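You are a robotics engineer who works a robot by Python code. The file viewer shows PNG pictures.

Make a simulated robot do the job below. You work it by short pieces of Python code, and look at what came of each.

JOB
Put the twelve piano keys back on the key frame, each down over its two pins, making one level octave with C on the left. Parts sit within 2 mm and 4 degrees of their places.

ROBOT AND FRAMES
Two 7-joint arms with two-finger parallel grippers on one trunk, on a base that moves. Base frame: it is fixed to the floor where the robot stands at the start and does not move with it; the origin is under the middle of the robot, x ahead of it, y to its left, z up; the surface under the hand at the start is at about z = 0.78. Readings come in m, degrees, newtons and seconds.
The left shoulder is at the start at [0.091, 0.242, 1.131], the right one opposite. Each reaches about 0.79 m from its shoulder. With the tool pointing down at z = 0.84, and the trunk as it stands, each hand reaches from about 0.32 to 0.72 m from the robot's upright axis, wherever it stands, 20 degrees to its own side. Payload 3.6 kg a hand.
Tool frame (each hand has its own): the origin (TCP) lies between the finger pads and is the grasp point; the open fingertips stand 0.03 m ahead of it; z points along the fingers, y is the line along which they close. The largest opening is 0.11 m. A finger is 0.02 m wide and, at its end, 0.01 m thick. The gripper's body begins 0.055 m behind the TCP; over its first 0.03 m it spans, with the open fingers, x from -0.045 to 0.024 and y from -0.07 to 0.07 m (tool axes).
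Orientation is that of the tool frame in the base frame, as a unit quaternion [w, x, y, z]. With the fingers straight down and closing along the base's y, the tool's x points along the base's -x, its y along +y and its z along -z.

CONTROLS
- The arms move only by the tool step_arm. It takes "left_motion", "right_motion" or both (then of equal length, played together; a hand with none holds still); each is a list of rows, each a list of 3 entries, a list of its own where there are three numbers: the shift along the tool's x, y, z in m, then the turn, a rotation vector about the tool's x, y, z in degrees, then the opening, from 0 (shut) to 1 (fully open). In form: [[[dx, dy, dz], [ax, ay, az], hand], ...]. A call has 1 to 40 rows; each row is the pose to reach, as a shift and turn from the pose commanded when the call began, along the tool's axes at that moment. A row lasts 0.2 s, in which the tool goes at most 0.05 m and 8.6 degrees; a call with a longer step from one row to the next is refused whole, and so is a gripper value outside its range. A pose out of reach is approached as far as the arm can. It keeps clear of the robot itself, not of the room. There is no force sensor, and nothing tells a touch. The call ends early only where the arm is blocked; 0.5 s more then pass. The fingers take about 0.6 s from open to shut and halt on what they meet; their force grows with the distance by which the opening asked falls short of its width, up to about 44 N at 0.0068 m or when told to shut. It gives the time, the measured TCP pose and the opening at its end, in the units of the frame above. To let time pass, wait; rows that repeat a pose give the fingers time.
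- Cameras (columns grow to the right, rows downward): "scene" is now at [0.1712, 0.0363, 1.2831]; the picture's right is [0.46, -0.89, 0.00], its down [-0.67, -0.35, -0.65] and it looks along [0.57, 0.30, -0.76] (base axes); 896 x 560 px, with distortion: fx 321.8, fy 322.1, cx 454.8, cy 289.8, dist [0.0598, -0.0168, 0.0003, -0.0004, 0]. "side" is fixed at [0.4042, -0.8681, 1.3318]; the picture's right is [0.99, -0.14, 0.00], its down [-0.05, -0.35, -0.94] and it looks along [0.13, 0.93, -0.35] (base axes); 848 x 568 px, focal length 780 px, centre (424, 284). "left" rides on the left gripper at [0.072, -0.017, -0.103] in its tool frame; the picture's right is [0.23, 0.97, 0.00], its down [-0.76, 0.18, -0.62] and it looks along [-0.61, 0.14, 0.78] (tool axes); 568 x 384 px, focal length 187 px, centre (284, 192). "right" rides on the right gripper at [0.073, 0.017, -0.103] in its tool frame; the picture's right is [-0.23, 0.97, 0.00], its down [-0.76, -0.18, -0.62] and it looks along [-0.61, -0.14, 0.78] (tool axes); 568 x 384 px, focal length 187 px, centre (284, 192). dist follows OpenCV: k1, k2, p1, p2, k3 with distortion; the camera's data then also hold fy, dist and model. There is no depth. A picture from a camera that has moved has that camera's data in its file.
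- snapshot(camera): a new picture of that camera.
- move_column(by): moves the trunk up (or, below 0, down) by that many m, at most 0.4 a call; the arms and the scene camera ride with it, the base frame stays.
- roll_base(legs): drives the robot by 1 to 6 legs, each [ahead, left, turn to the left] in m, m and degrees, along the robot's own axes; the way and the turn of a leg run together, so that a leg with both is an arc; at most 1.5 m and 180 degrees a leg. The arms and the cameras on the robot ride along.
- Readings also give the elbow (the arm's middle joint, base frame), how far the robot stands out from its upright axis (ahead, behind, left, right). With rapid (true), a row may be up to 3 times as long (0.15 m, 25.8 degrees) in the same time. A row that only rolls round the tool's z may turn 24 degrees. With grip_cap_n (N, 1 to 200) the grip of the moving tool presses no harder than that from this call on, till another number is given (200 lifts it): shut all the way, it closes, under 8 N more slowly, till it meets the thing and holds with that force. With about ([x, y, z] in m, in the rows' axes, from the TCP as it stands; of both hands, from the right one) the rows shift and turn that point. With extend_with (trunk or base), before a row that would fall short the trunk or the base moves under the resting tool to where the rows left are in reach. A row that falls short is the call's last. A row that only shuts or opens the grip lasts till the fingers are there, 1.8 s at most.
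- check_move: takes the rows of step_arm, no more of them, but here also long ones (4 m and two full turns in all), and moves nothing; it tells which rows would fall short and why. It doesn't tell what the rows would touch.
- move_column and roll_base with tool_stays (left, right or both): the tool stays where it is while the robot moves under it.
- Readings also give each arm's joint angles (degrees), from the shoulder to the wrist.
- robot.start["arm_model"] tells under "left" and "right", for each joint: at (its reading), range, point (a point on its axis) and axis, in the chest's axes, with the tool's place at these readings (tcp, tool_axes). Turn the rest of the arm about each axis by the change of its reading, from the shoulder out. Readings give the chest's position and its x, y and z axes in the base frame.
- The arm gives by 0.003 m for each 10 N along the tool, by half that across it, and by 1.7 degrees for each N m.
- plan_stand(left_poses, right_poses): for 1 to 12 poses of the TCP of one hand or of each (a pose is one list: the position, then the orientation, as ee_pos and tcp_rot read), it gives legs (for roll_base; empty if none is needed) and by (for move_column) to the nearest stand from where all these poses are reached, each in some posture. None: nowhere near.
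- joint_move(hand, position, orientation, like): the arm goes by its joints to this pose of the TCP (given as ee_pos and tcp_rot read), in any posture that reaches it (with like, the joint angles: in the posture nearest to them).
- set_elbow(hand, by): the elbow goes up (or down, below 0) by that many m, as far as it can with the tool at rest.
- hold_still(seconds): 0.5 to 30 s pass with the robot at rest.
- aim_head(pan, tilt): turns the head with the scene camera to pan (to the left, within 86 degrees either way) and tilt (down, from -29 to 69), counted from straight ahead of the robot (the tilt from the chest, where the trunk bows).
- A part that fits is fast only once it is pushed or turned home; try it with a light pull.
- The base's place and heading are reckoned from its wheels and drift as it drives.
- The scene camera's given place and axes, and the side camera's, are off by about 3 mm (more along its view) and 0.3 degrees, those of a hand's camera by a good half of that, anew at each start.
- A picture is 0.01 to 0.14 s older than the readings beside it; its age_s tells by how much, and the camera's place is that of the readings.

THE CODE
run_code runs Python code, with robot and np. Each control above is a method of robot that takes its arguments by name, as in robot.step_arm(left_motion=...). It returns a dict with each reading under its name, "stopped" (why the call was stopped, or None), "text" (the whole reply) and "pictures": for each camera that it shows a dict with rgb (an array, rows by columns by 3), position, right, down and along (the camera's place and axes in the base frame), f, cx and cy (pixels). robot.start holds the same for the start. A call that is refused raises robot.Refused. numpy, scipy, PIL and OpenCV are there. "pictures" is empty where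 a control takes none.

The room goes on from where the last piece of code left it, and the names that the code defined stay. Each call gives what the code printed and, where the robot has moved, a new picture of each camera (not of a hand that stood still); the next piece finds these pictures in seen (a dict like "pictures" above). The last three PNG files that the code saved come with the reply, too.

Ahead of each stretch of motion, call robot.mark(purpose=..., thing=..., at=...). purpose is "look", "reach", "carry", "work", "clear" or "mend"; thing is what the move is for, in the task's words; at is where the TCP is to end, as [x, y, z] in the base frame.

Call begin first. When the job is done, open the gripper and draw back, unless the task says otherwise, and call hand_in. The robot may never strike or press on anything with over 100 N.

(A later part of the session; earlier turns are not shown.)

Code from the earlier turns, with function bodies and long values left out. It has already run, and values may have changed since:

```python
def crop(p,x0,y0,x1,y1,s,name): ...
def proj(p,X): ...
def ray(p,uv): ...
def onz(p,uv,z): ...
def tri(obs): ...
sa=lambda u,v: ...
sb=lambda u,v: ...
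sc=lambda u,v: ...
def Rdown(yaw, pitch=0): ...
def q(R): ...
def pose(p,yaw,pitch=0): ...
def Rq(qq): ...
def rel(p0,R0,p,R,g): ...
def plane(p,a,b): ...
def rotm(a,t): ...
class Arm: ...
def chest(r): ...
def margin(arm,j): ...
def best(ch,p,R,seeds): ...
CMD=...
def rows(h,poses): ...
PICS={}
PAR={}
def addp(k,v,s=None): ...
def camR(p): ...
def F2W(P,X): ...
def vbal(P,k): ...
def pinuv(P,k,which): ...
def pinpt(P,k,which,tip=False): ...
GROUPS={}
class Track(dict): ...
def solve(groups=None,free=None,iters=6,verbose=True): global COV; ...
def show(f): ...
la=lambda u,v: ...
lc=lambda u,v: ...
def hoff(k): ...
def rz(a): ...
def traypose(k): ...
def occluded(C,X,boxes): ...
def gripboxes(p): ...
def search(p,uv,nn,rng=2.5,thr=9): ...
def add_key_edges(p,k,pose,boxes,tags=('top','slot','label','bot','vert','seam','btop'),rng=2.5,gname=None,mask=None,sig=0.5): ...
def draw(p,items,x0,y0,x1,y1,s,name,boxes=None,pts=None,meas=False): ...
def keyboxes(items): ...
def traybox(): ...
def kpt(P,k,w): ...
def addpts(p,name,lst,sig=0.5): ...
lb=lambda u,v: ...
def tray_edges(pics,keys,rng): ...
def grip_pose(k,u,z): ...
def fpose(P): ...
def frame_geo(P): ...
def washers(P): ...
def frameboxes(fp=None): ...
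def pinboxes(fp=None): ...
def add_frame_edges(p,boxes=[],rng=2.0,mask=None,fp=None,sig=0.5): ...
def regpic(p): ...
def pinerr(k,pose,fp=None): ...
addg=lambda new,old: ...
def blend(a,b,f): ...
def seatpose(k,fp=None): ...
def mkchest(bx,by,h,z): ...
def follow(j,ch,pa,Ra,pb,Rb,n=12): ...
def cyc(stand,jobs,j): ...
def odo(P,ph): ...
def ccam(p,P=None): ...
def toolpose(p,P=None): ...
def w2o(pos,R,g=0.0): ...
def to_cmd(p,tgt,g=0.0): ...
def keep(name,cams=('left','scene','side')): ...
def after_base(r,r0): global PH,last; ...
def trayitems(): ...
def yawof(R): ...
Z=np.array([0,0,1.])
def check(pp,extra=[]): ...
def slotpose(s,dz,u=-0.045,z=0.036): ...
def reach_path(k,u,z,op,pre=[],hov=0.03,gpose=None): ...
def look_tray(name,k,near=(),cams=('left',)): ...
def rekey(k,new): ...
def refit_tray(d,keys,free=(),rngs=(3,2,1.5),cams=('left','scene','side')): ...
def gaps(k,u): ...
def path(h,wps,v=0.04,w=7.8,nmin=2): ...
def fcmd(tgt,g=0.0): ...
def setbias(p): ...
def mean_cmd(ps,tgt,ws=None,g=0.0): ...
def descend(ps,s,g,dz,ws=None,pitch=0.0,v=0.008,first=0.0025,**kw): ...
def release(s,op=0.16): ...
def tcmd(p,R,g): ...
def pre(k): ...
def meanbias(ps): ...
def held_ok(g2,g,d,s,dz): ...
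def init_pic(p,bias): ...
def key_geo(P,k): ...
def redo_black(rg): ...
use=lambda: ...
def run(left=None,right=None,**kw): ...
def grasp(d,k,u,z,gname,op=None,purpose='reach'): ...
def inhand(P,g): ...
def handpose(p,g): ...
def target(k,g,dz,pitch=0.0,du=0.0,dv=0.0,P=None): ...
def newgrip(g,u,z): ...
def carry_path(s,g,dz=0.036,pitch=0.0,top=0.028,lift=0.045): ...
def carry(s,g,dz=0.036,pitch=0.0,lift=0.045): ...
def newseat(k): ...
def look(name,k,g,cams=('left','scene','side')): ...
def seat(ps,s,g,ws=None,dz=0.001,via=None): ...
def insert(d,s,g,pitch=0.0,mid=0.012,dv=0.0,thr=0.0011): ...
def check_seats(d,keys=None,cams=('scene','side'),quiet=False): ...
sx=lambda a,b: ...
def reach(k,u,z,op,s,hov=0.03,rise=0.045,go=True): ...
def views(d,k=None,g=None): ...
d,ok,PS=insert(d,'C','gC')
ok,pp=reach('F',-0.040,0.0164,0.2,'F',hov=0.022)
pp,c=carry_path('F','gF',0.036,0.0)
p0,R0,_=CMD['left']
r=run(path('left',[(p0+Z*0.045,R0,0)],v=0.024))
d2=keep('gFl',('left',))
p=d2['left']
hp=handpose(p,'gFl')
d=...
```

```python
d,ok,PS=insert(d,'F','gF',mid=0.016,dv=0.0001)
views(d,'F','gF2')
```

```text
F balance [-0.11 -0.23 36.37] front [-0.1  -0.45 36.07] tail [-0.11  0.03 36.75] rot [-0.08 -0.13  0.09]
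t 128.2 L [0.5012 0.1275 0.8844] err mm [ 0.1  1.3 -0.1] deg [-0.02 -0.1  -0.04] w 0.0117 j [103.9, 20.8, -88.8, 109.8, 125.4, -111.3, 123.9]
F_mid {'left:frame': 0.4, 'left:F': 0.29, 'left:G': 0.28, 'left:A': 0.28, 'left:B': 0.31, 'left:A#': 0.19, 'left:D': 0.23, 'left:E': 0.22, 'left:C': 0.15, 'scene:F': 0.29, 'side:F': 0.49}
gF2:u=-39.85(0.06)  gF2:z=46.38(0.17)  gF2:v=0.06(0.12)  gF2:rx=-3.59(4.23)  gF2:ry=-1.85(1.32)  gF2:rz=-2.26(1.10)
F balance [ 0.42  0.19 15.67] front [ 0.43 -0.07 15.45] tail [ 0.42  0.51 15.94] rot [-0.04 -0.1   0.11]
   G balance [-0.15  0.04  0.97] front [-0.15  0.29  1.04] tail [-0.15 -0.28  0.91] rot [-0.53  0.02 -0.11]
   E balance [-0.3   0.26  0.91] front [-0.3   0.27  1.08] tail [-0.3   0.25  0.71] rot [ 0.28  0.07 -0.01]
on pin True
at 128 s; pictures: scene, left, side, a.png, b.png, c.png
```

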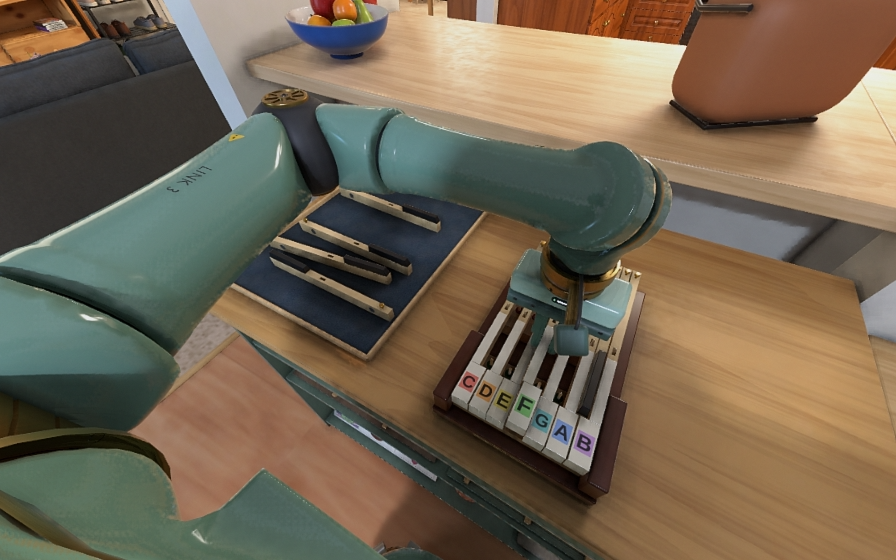

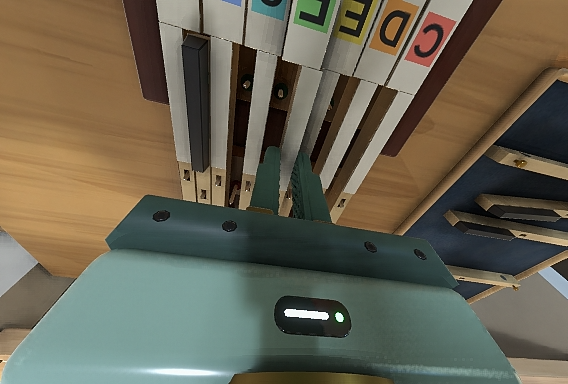

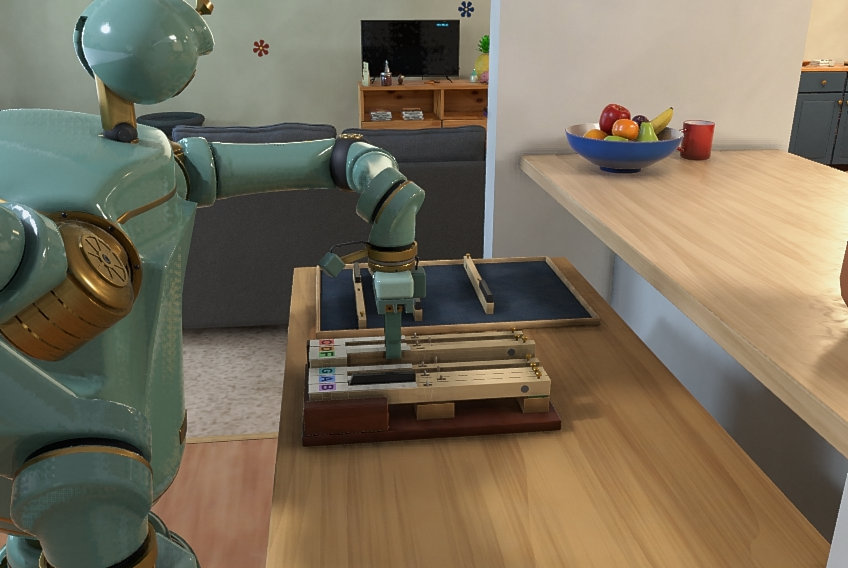

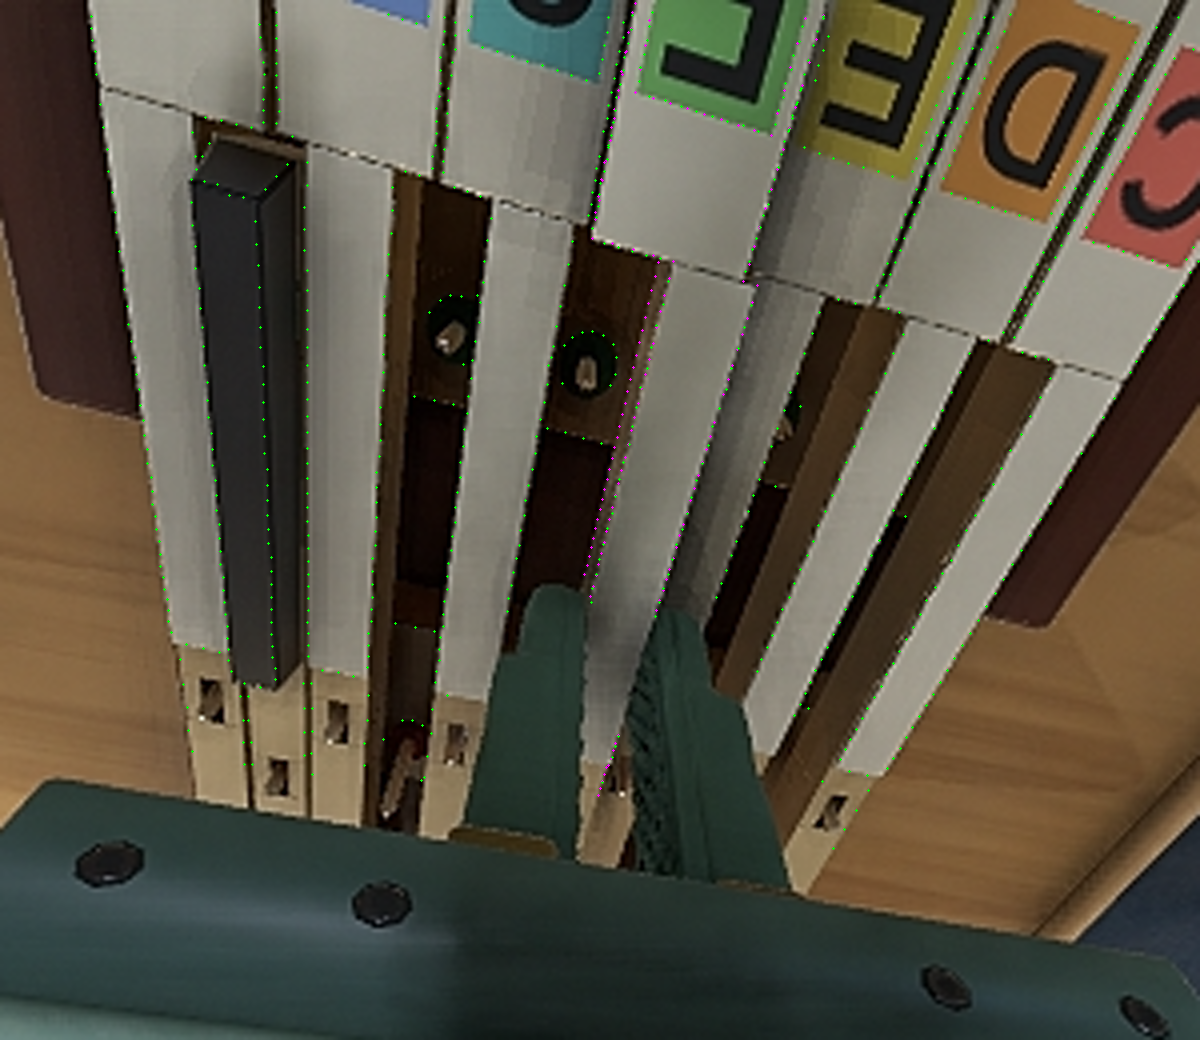

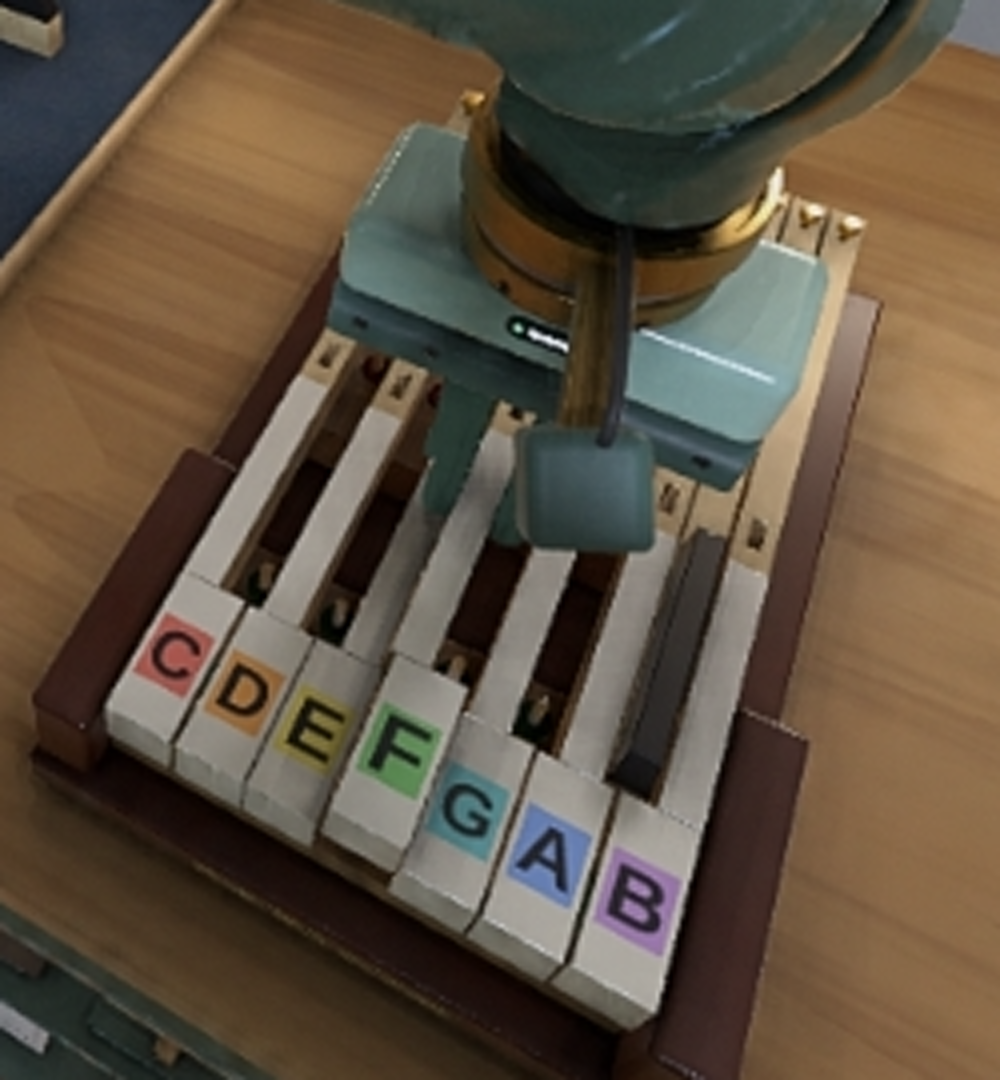

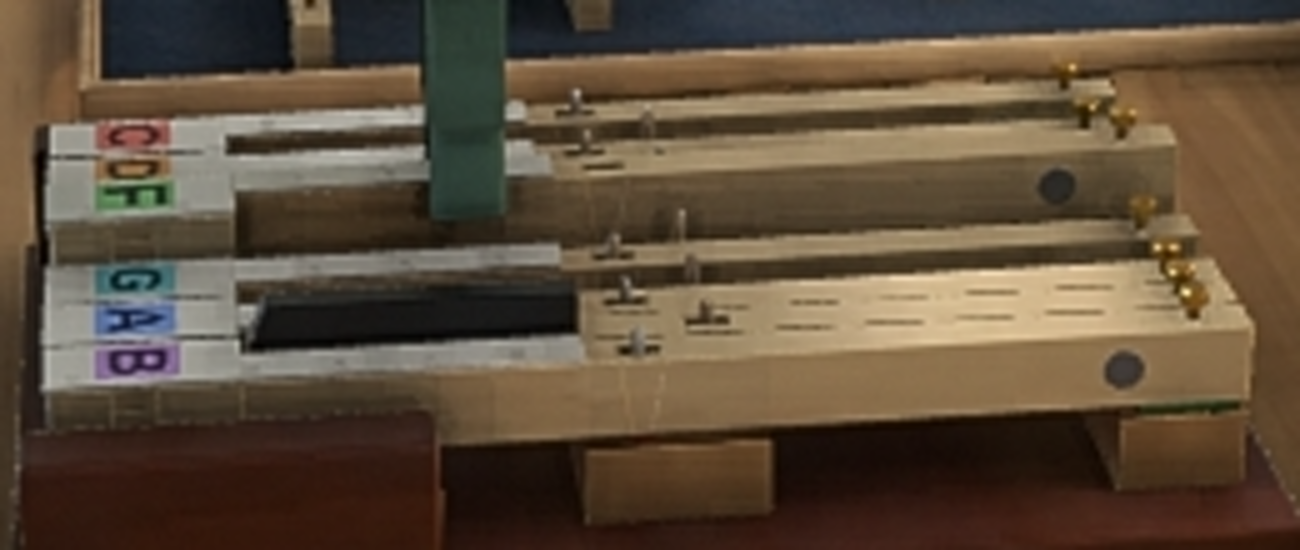

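```python
c=mean_cmd(PS,target('F','gF2',0.0110,3.0,dv=0.0002),[0.4,0.6])
run(path('left',[c],v=0.003));addg('gF3','gF2')
d=look('F_seat','F','gF3');views(d,'F','gF3')
t,R=toolpose(d['left']);print('tip above E top',[round((t+R@np.array([x,0,0.03]))[2]*1e3-PAR['zB']*1e3-24.3,2) for x in(-0.01,0.01)])
```

```text
t 129.4 L [0.4997 0.1269 0.8773] err mm [ 1.1  0.6 -0.2] deg [ 0.19  0.06 -0.17] w 0.0117 j [103.4, 21.1, -89.4, 112.2, 121.6, -110.6, 125.5]
F_seat {'left:frame': 0.5, 'left:F': 0.33, 'left:G': 0.25, 'left:A': 0.28, 'left:B': 0.23, 'left:A#': 0.19, 'left:D': 0.18, 'left:E': 0.27, 'left:C': 0.15, 'scene:F': 0.39, 'side:F': 0.46}
gF3:u=-39.91(0.06)  gF3:z=46.56(0.16)  gF3:v=0.10(0.13)  gF3:rx=-6.06(4.22)  gF3:ry=0.04(1.33)  gF3:rz=-2.24(1.11)
F balance [ 0.38  0.04 11.98] front [0.53 0.31 5.45] tail [ 0.18 -0.3  20.07] rot [-0.03 -2.81 -0.12]
   G balance [-0.2   0.02  0.99] front [-0.2   0.25  1.03] tail [-0.2  -0.26  0.96] rot [-0.38  0.01 -0.1 ]
   E balance [-0.63  0.18  0.77] front [-0.64 -0.19  0.75] tail [-0.63  0.65  0.77] rot [-0.23 -0.    0.16]
tip above E top [np.float64(2.75), np.float64(1.77)]
at 129 s; pictures: scene, left, side, a.png, b.png, c.png
```

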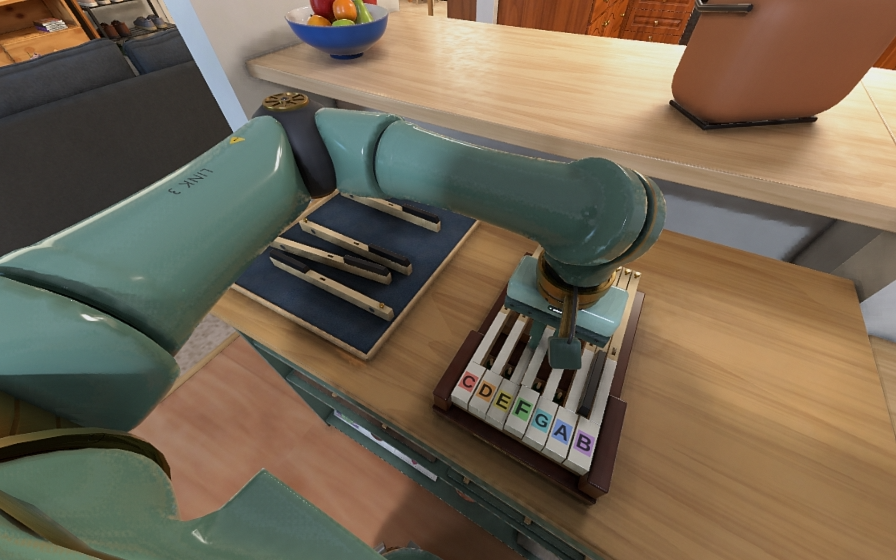

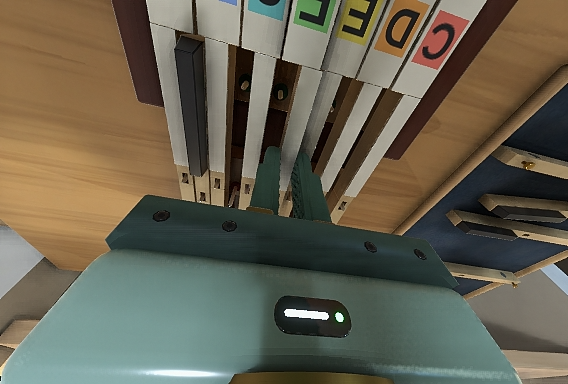

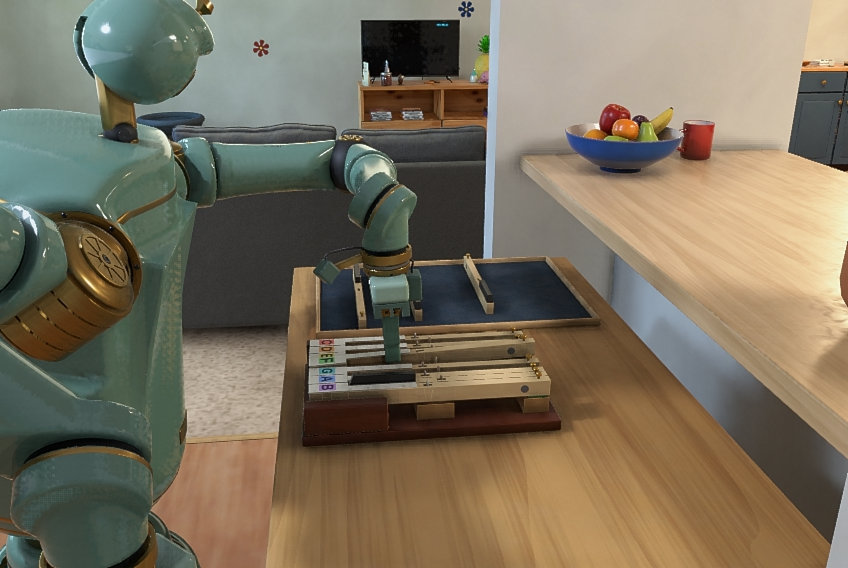

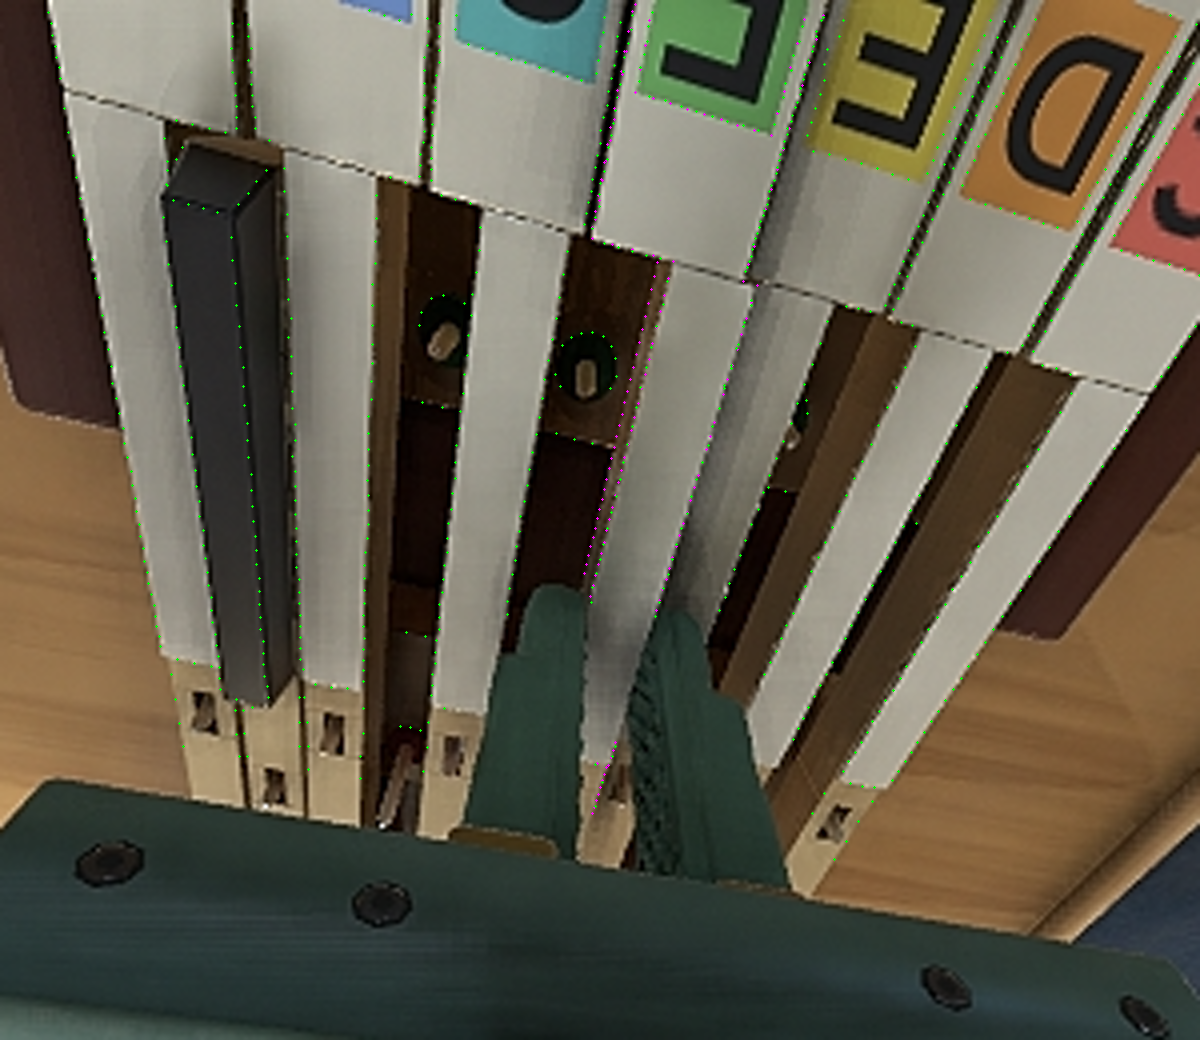

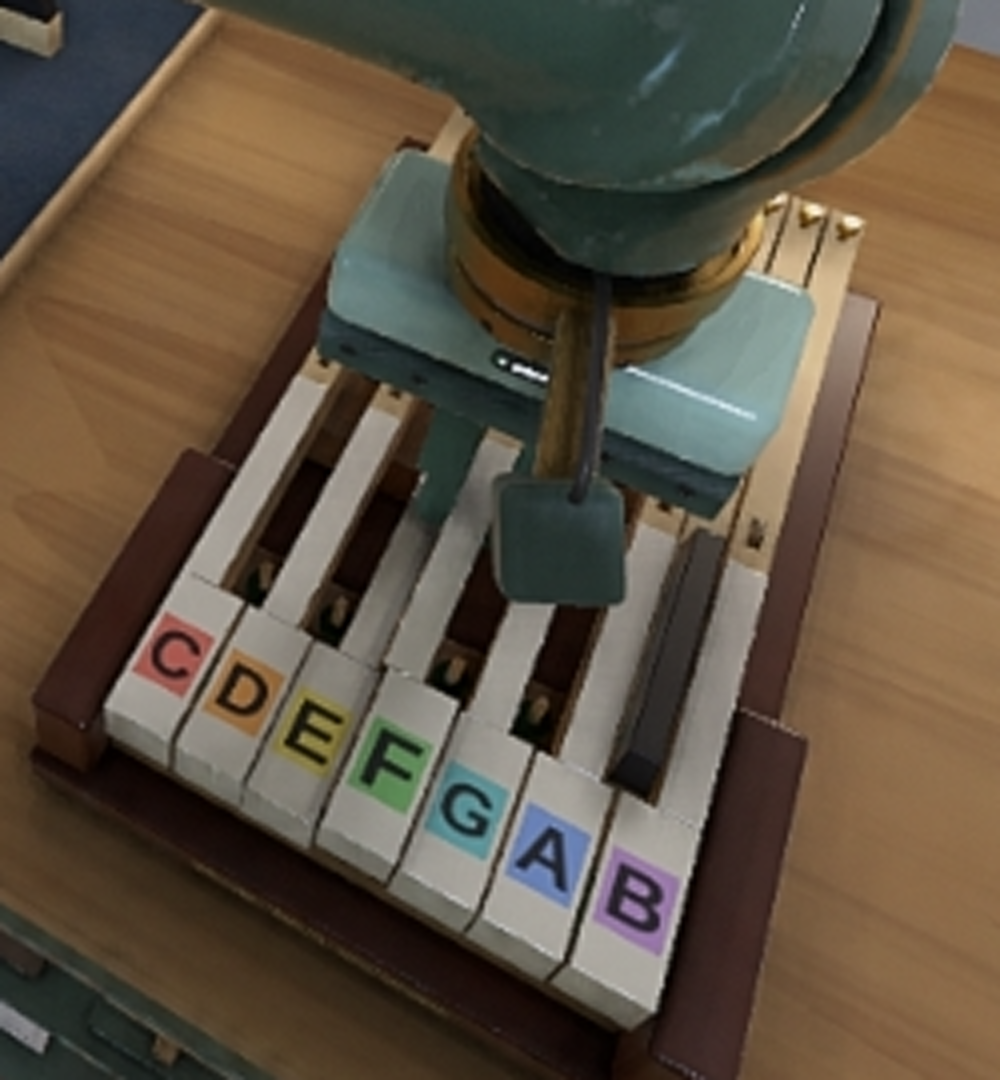

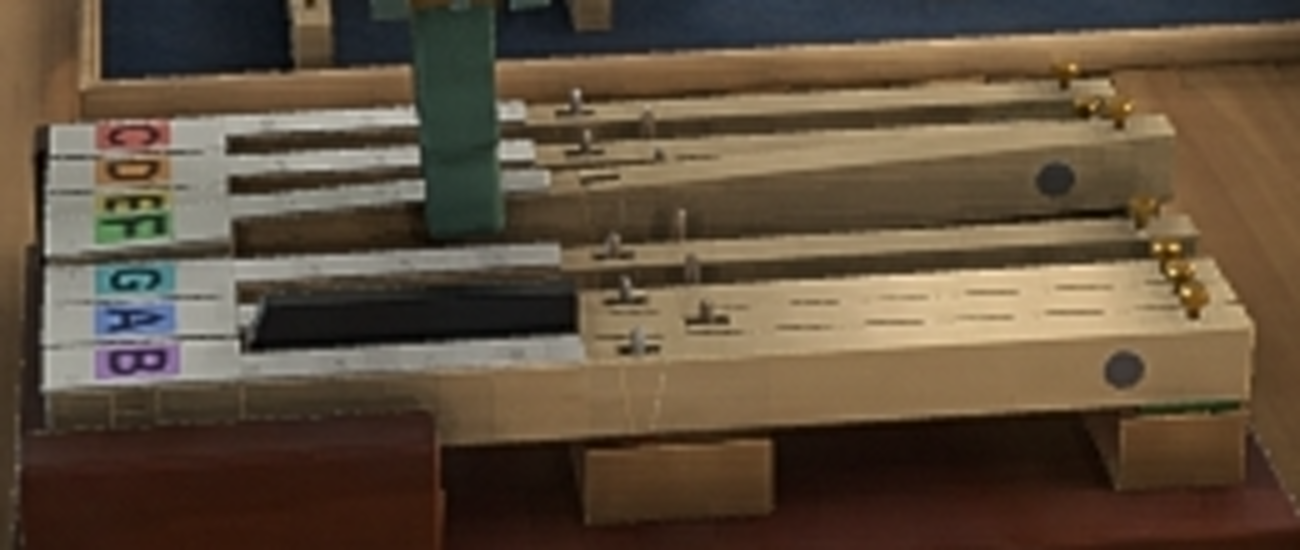

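```python
meanbias(PS+[d['left']])
release('F',0.15)
d=keep('F_rel');
check_seats(d)
views(d)
```

```text
bias [ 0.6036 -0.7063 -0.5582] [0.0611 0.0534 0.0594]
t 130.0 L [0.5001 0.1268 0.8769] err mm [ 1.5  0.5 -0.6] deg [ 0.19  0.06 -0.17] w 0.0167 j [103.3, 21.0, -89.5, 112.0, 121.6, -110.6, 125.4]
G balance [-0.13  0.08  0.89] front [-0.12 -0.03  1.06] tail [-0.13  0.23  0.77] rot [-1.38  0.04  0.05]
A balance [-0.17  0.59  0.53] front [-0.16  1.17  0.33] tail [-0.17 -0.12  0.8 ] rot [ 1.38 -0.1  -0.25]
B balance [ 0.08 -0.24  0.75] front [0.09 0.07 0.82] tail [ 0.08 -0.61  0.63] rot [-0.39  0.04 -0.13]
A# balance [-0.39 -0.31  0.77] front [-0.39  0.27  1.01] tail [-0.39 -1.15  0.41] rot [ 1.03  0.14 -0.33]
D balance [-0.37 -0.2   0.75] front [-0.37  0.    0.78] tail [-0.37 -0.46  0.74] rot [-0.95  0.   -0.09]
E balance [-1.2   0.16  0.9 ] front [-1.2   0.14  0.99] tail [-1.2   0.19  0.93] rot [ 1.97 -0.01  0.01]
C balance [-0.14  0.39  0.9 ] front [-0.15  0.73  1.08] tail [-0.14 -0.02  0.8 ] rot [-1.09  0.04 -0.14]
F balance [0.27 0.15 0.81] front [0.26 0.34 1.05] tail [ 0.27 -0.09  0.71] rot [-1.37  0.04 -0.08]
at 130 s; pictures: scene, left, side, a.png, b.png, c.png
```

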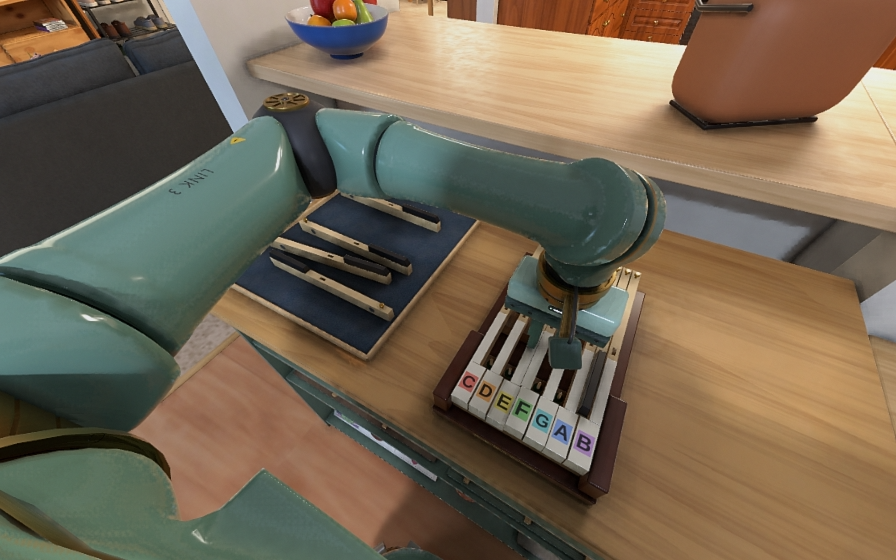

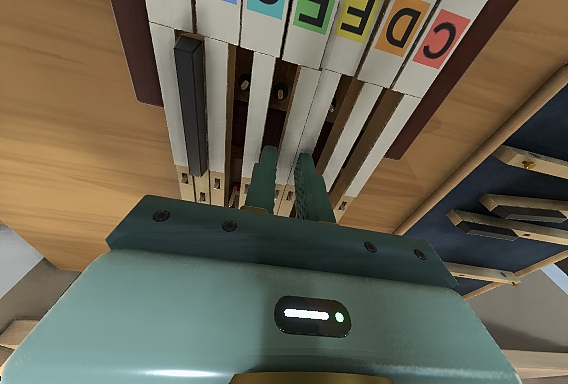

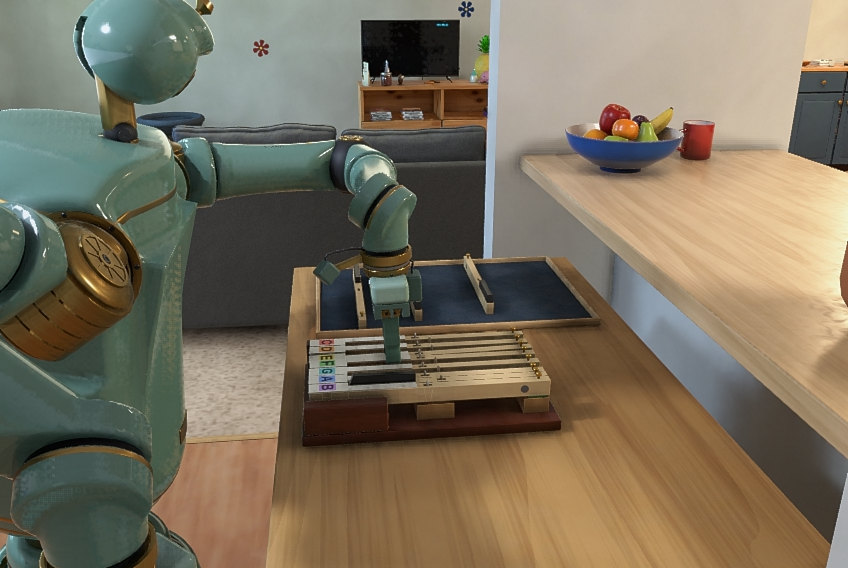

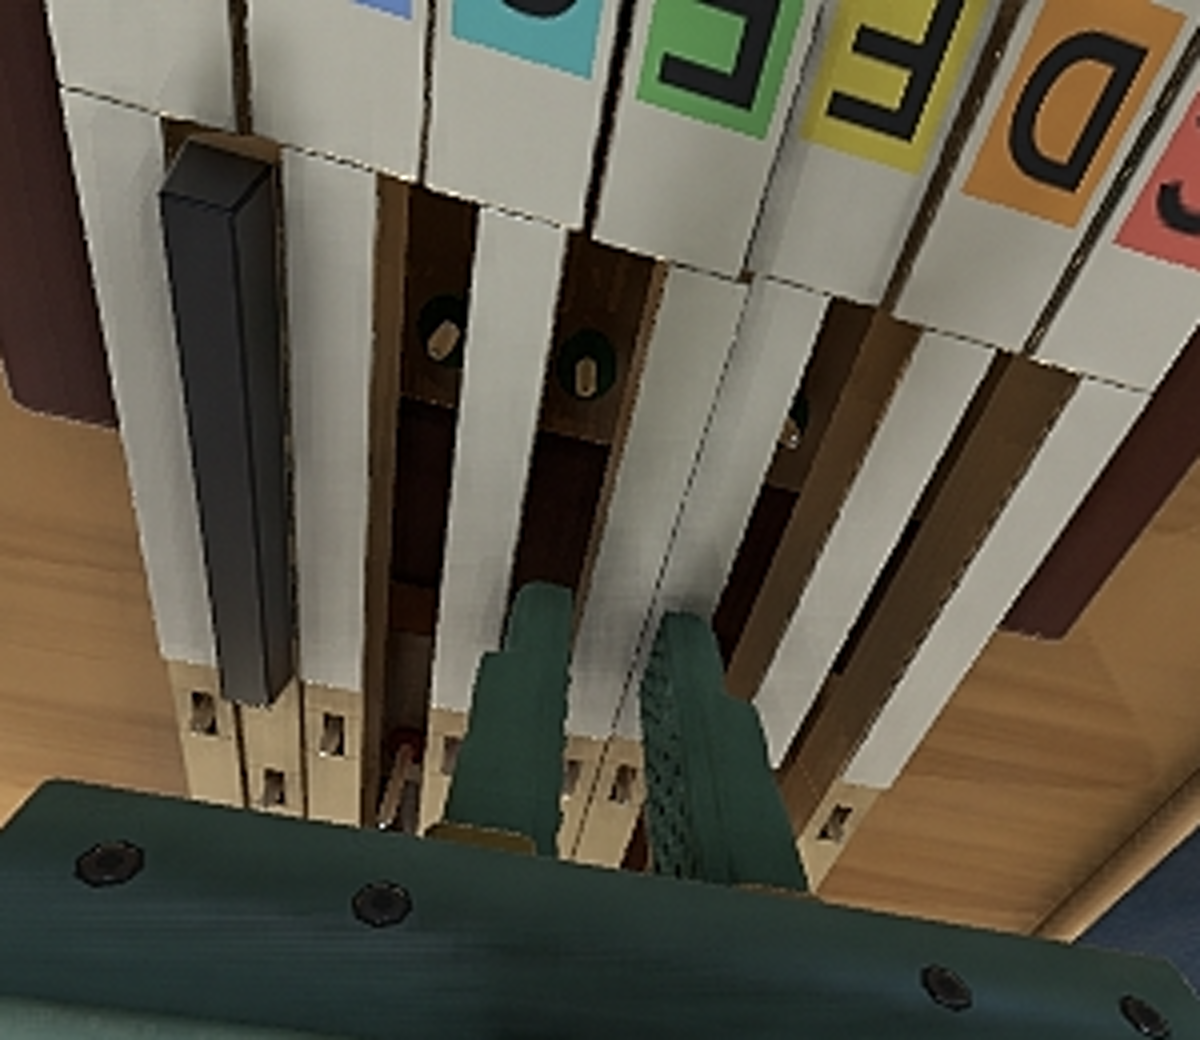

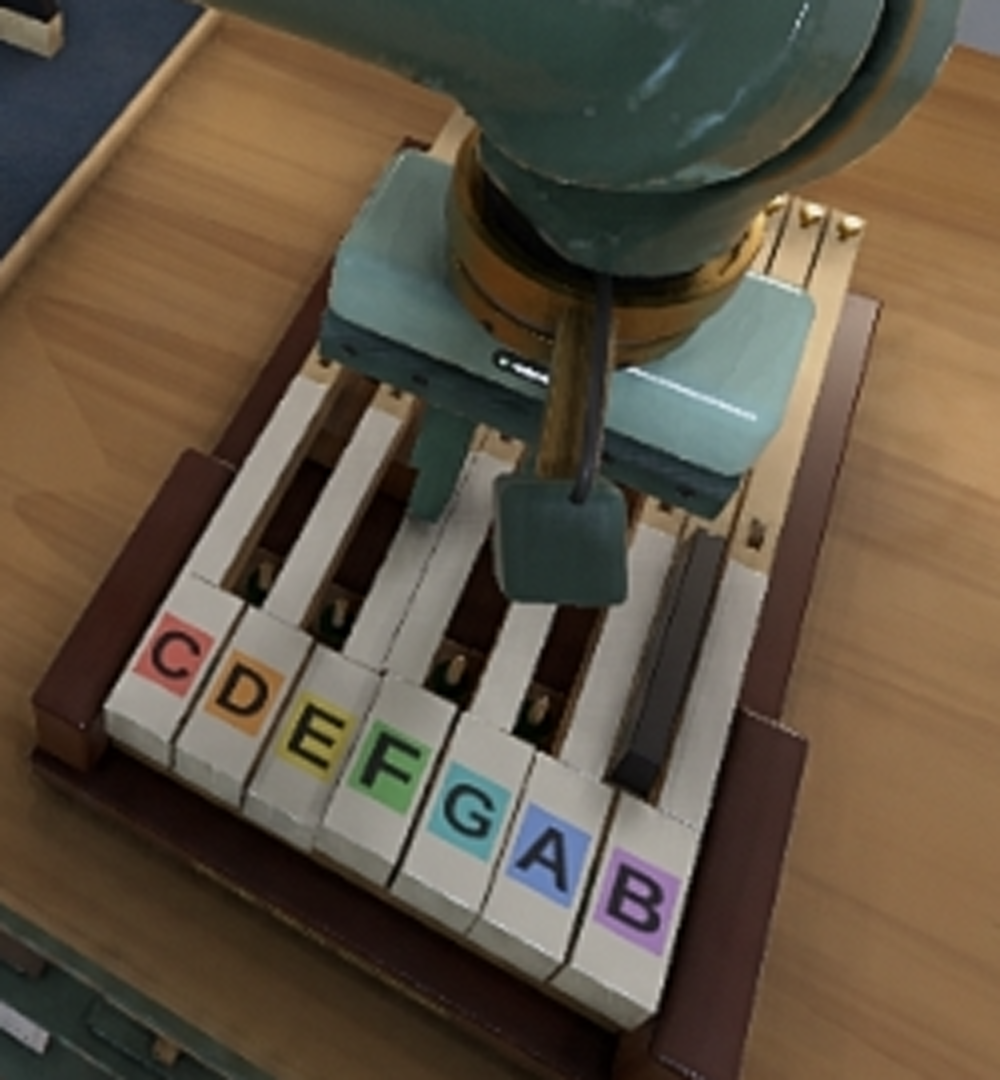

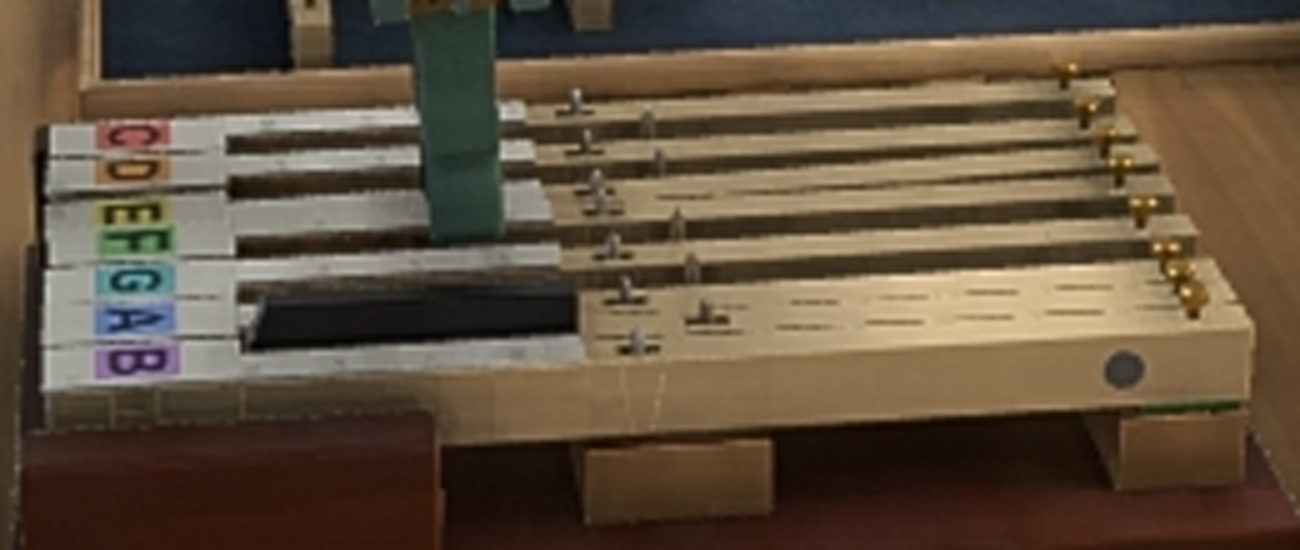

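```python
newseat('E')
ok,pp=reach('b4b',-0.047,0.026,0.16,'G#',hov=0.022,rise=0.03)
print(ok)
if ok: d=pre('b4b')
```

```text
17 every row is in reach
t 133.6 L [0.709  0.4859 0.8632] err mm [ 0.3 -1.4 -0.1] deg [ 0.   -0.   -0.14] w 0.0167 j [103.1, 39.6, -90.9, 49.6, 123.7, -105.9, 131.0]
True
G balance [-0.28 -0.12  1.02] front [-0.28 -0.14  1.1 ] tail [-0.28 -0.1   1.  ] rot [-1.15  0.01  0.01]
A balance [-0.3   0.81  0.38] front [-0.3   0.92  0.31] tail [-0.3   0.67  0.5 ] rot [ 0.9  -0.04 -0.05]
B balance [-0.11 -0.39  0.87] front [-0.1   0.05  0.91] tail [-0.11 -0.92  0.79] rot [-0.23  0.03 -0.19]
A# balance [-0.31  0.14  0.61] front [-0.31  0.45  0.93] tail [-0.32 -0.3   0.15] rot [ 1.3   0.18 -0.18]
D balance [-0.55 -0.43  0.87] front [-0.55  0.02  0.88] tail [-0.55 -0.99  0.87] rot [-1.05  0.   -0.19]
E balance [-0.32  0.86  0.33] front [-0.32  0.73  0.14] tail [-0.32  1.03  0.6 ] rot [ 0.51 -0.09  0.06]
C balance [-0.27  0.26  0.94] front [-0.28  0.65  1.09] tail [-0.27 -0.23  0.87] rot [-1.03  0.03 -0.17]
F balance [ 0.16 -0.52  0.88] front [ 0.14 -0.17  1.14] tail [ 0.16 -0.93  0.88] rot [-2.14  0.   -0.14]
{'b4b_pre_scene:frame': (54, 0.46), 'b4b_pre_scene:G': (133, 0.22), 'b4b_pre_scene:A': (145, 0.36), 'b4b_pre_scene:B': (143, 0.31), 'b4b_pre_scene:A#': (88, 0.88), 'b4b_pre_scene:D': (127, 0.22), 'b4b_pre_scene:E': (126, 0.51), 'b4b_pre_scene:C': (152, 0.13), 'b4b_pre_scene:F': (129, 0.48), 'b4b_pre_left:b4b': (79, 0.22)}
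tool in key axes [-46.62  -0.26  79.53] rot [-0.08 -0.03 -0.2 ]
at 134 s; pictures: scene, left, side, b.png, c.png, a.png
```

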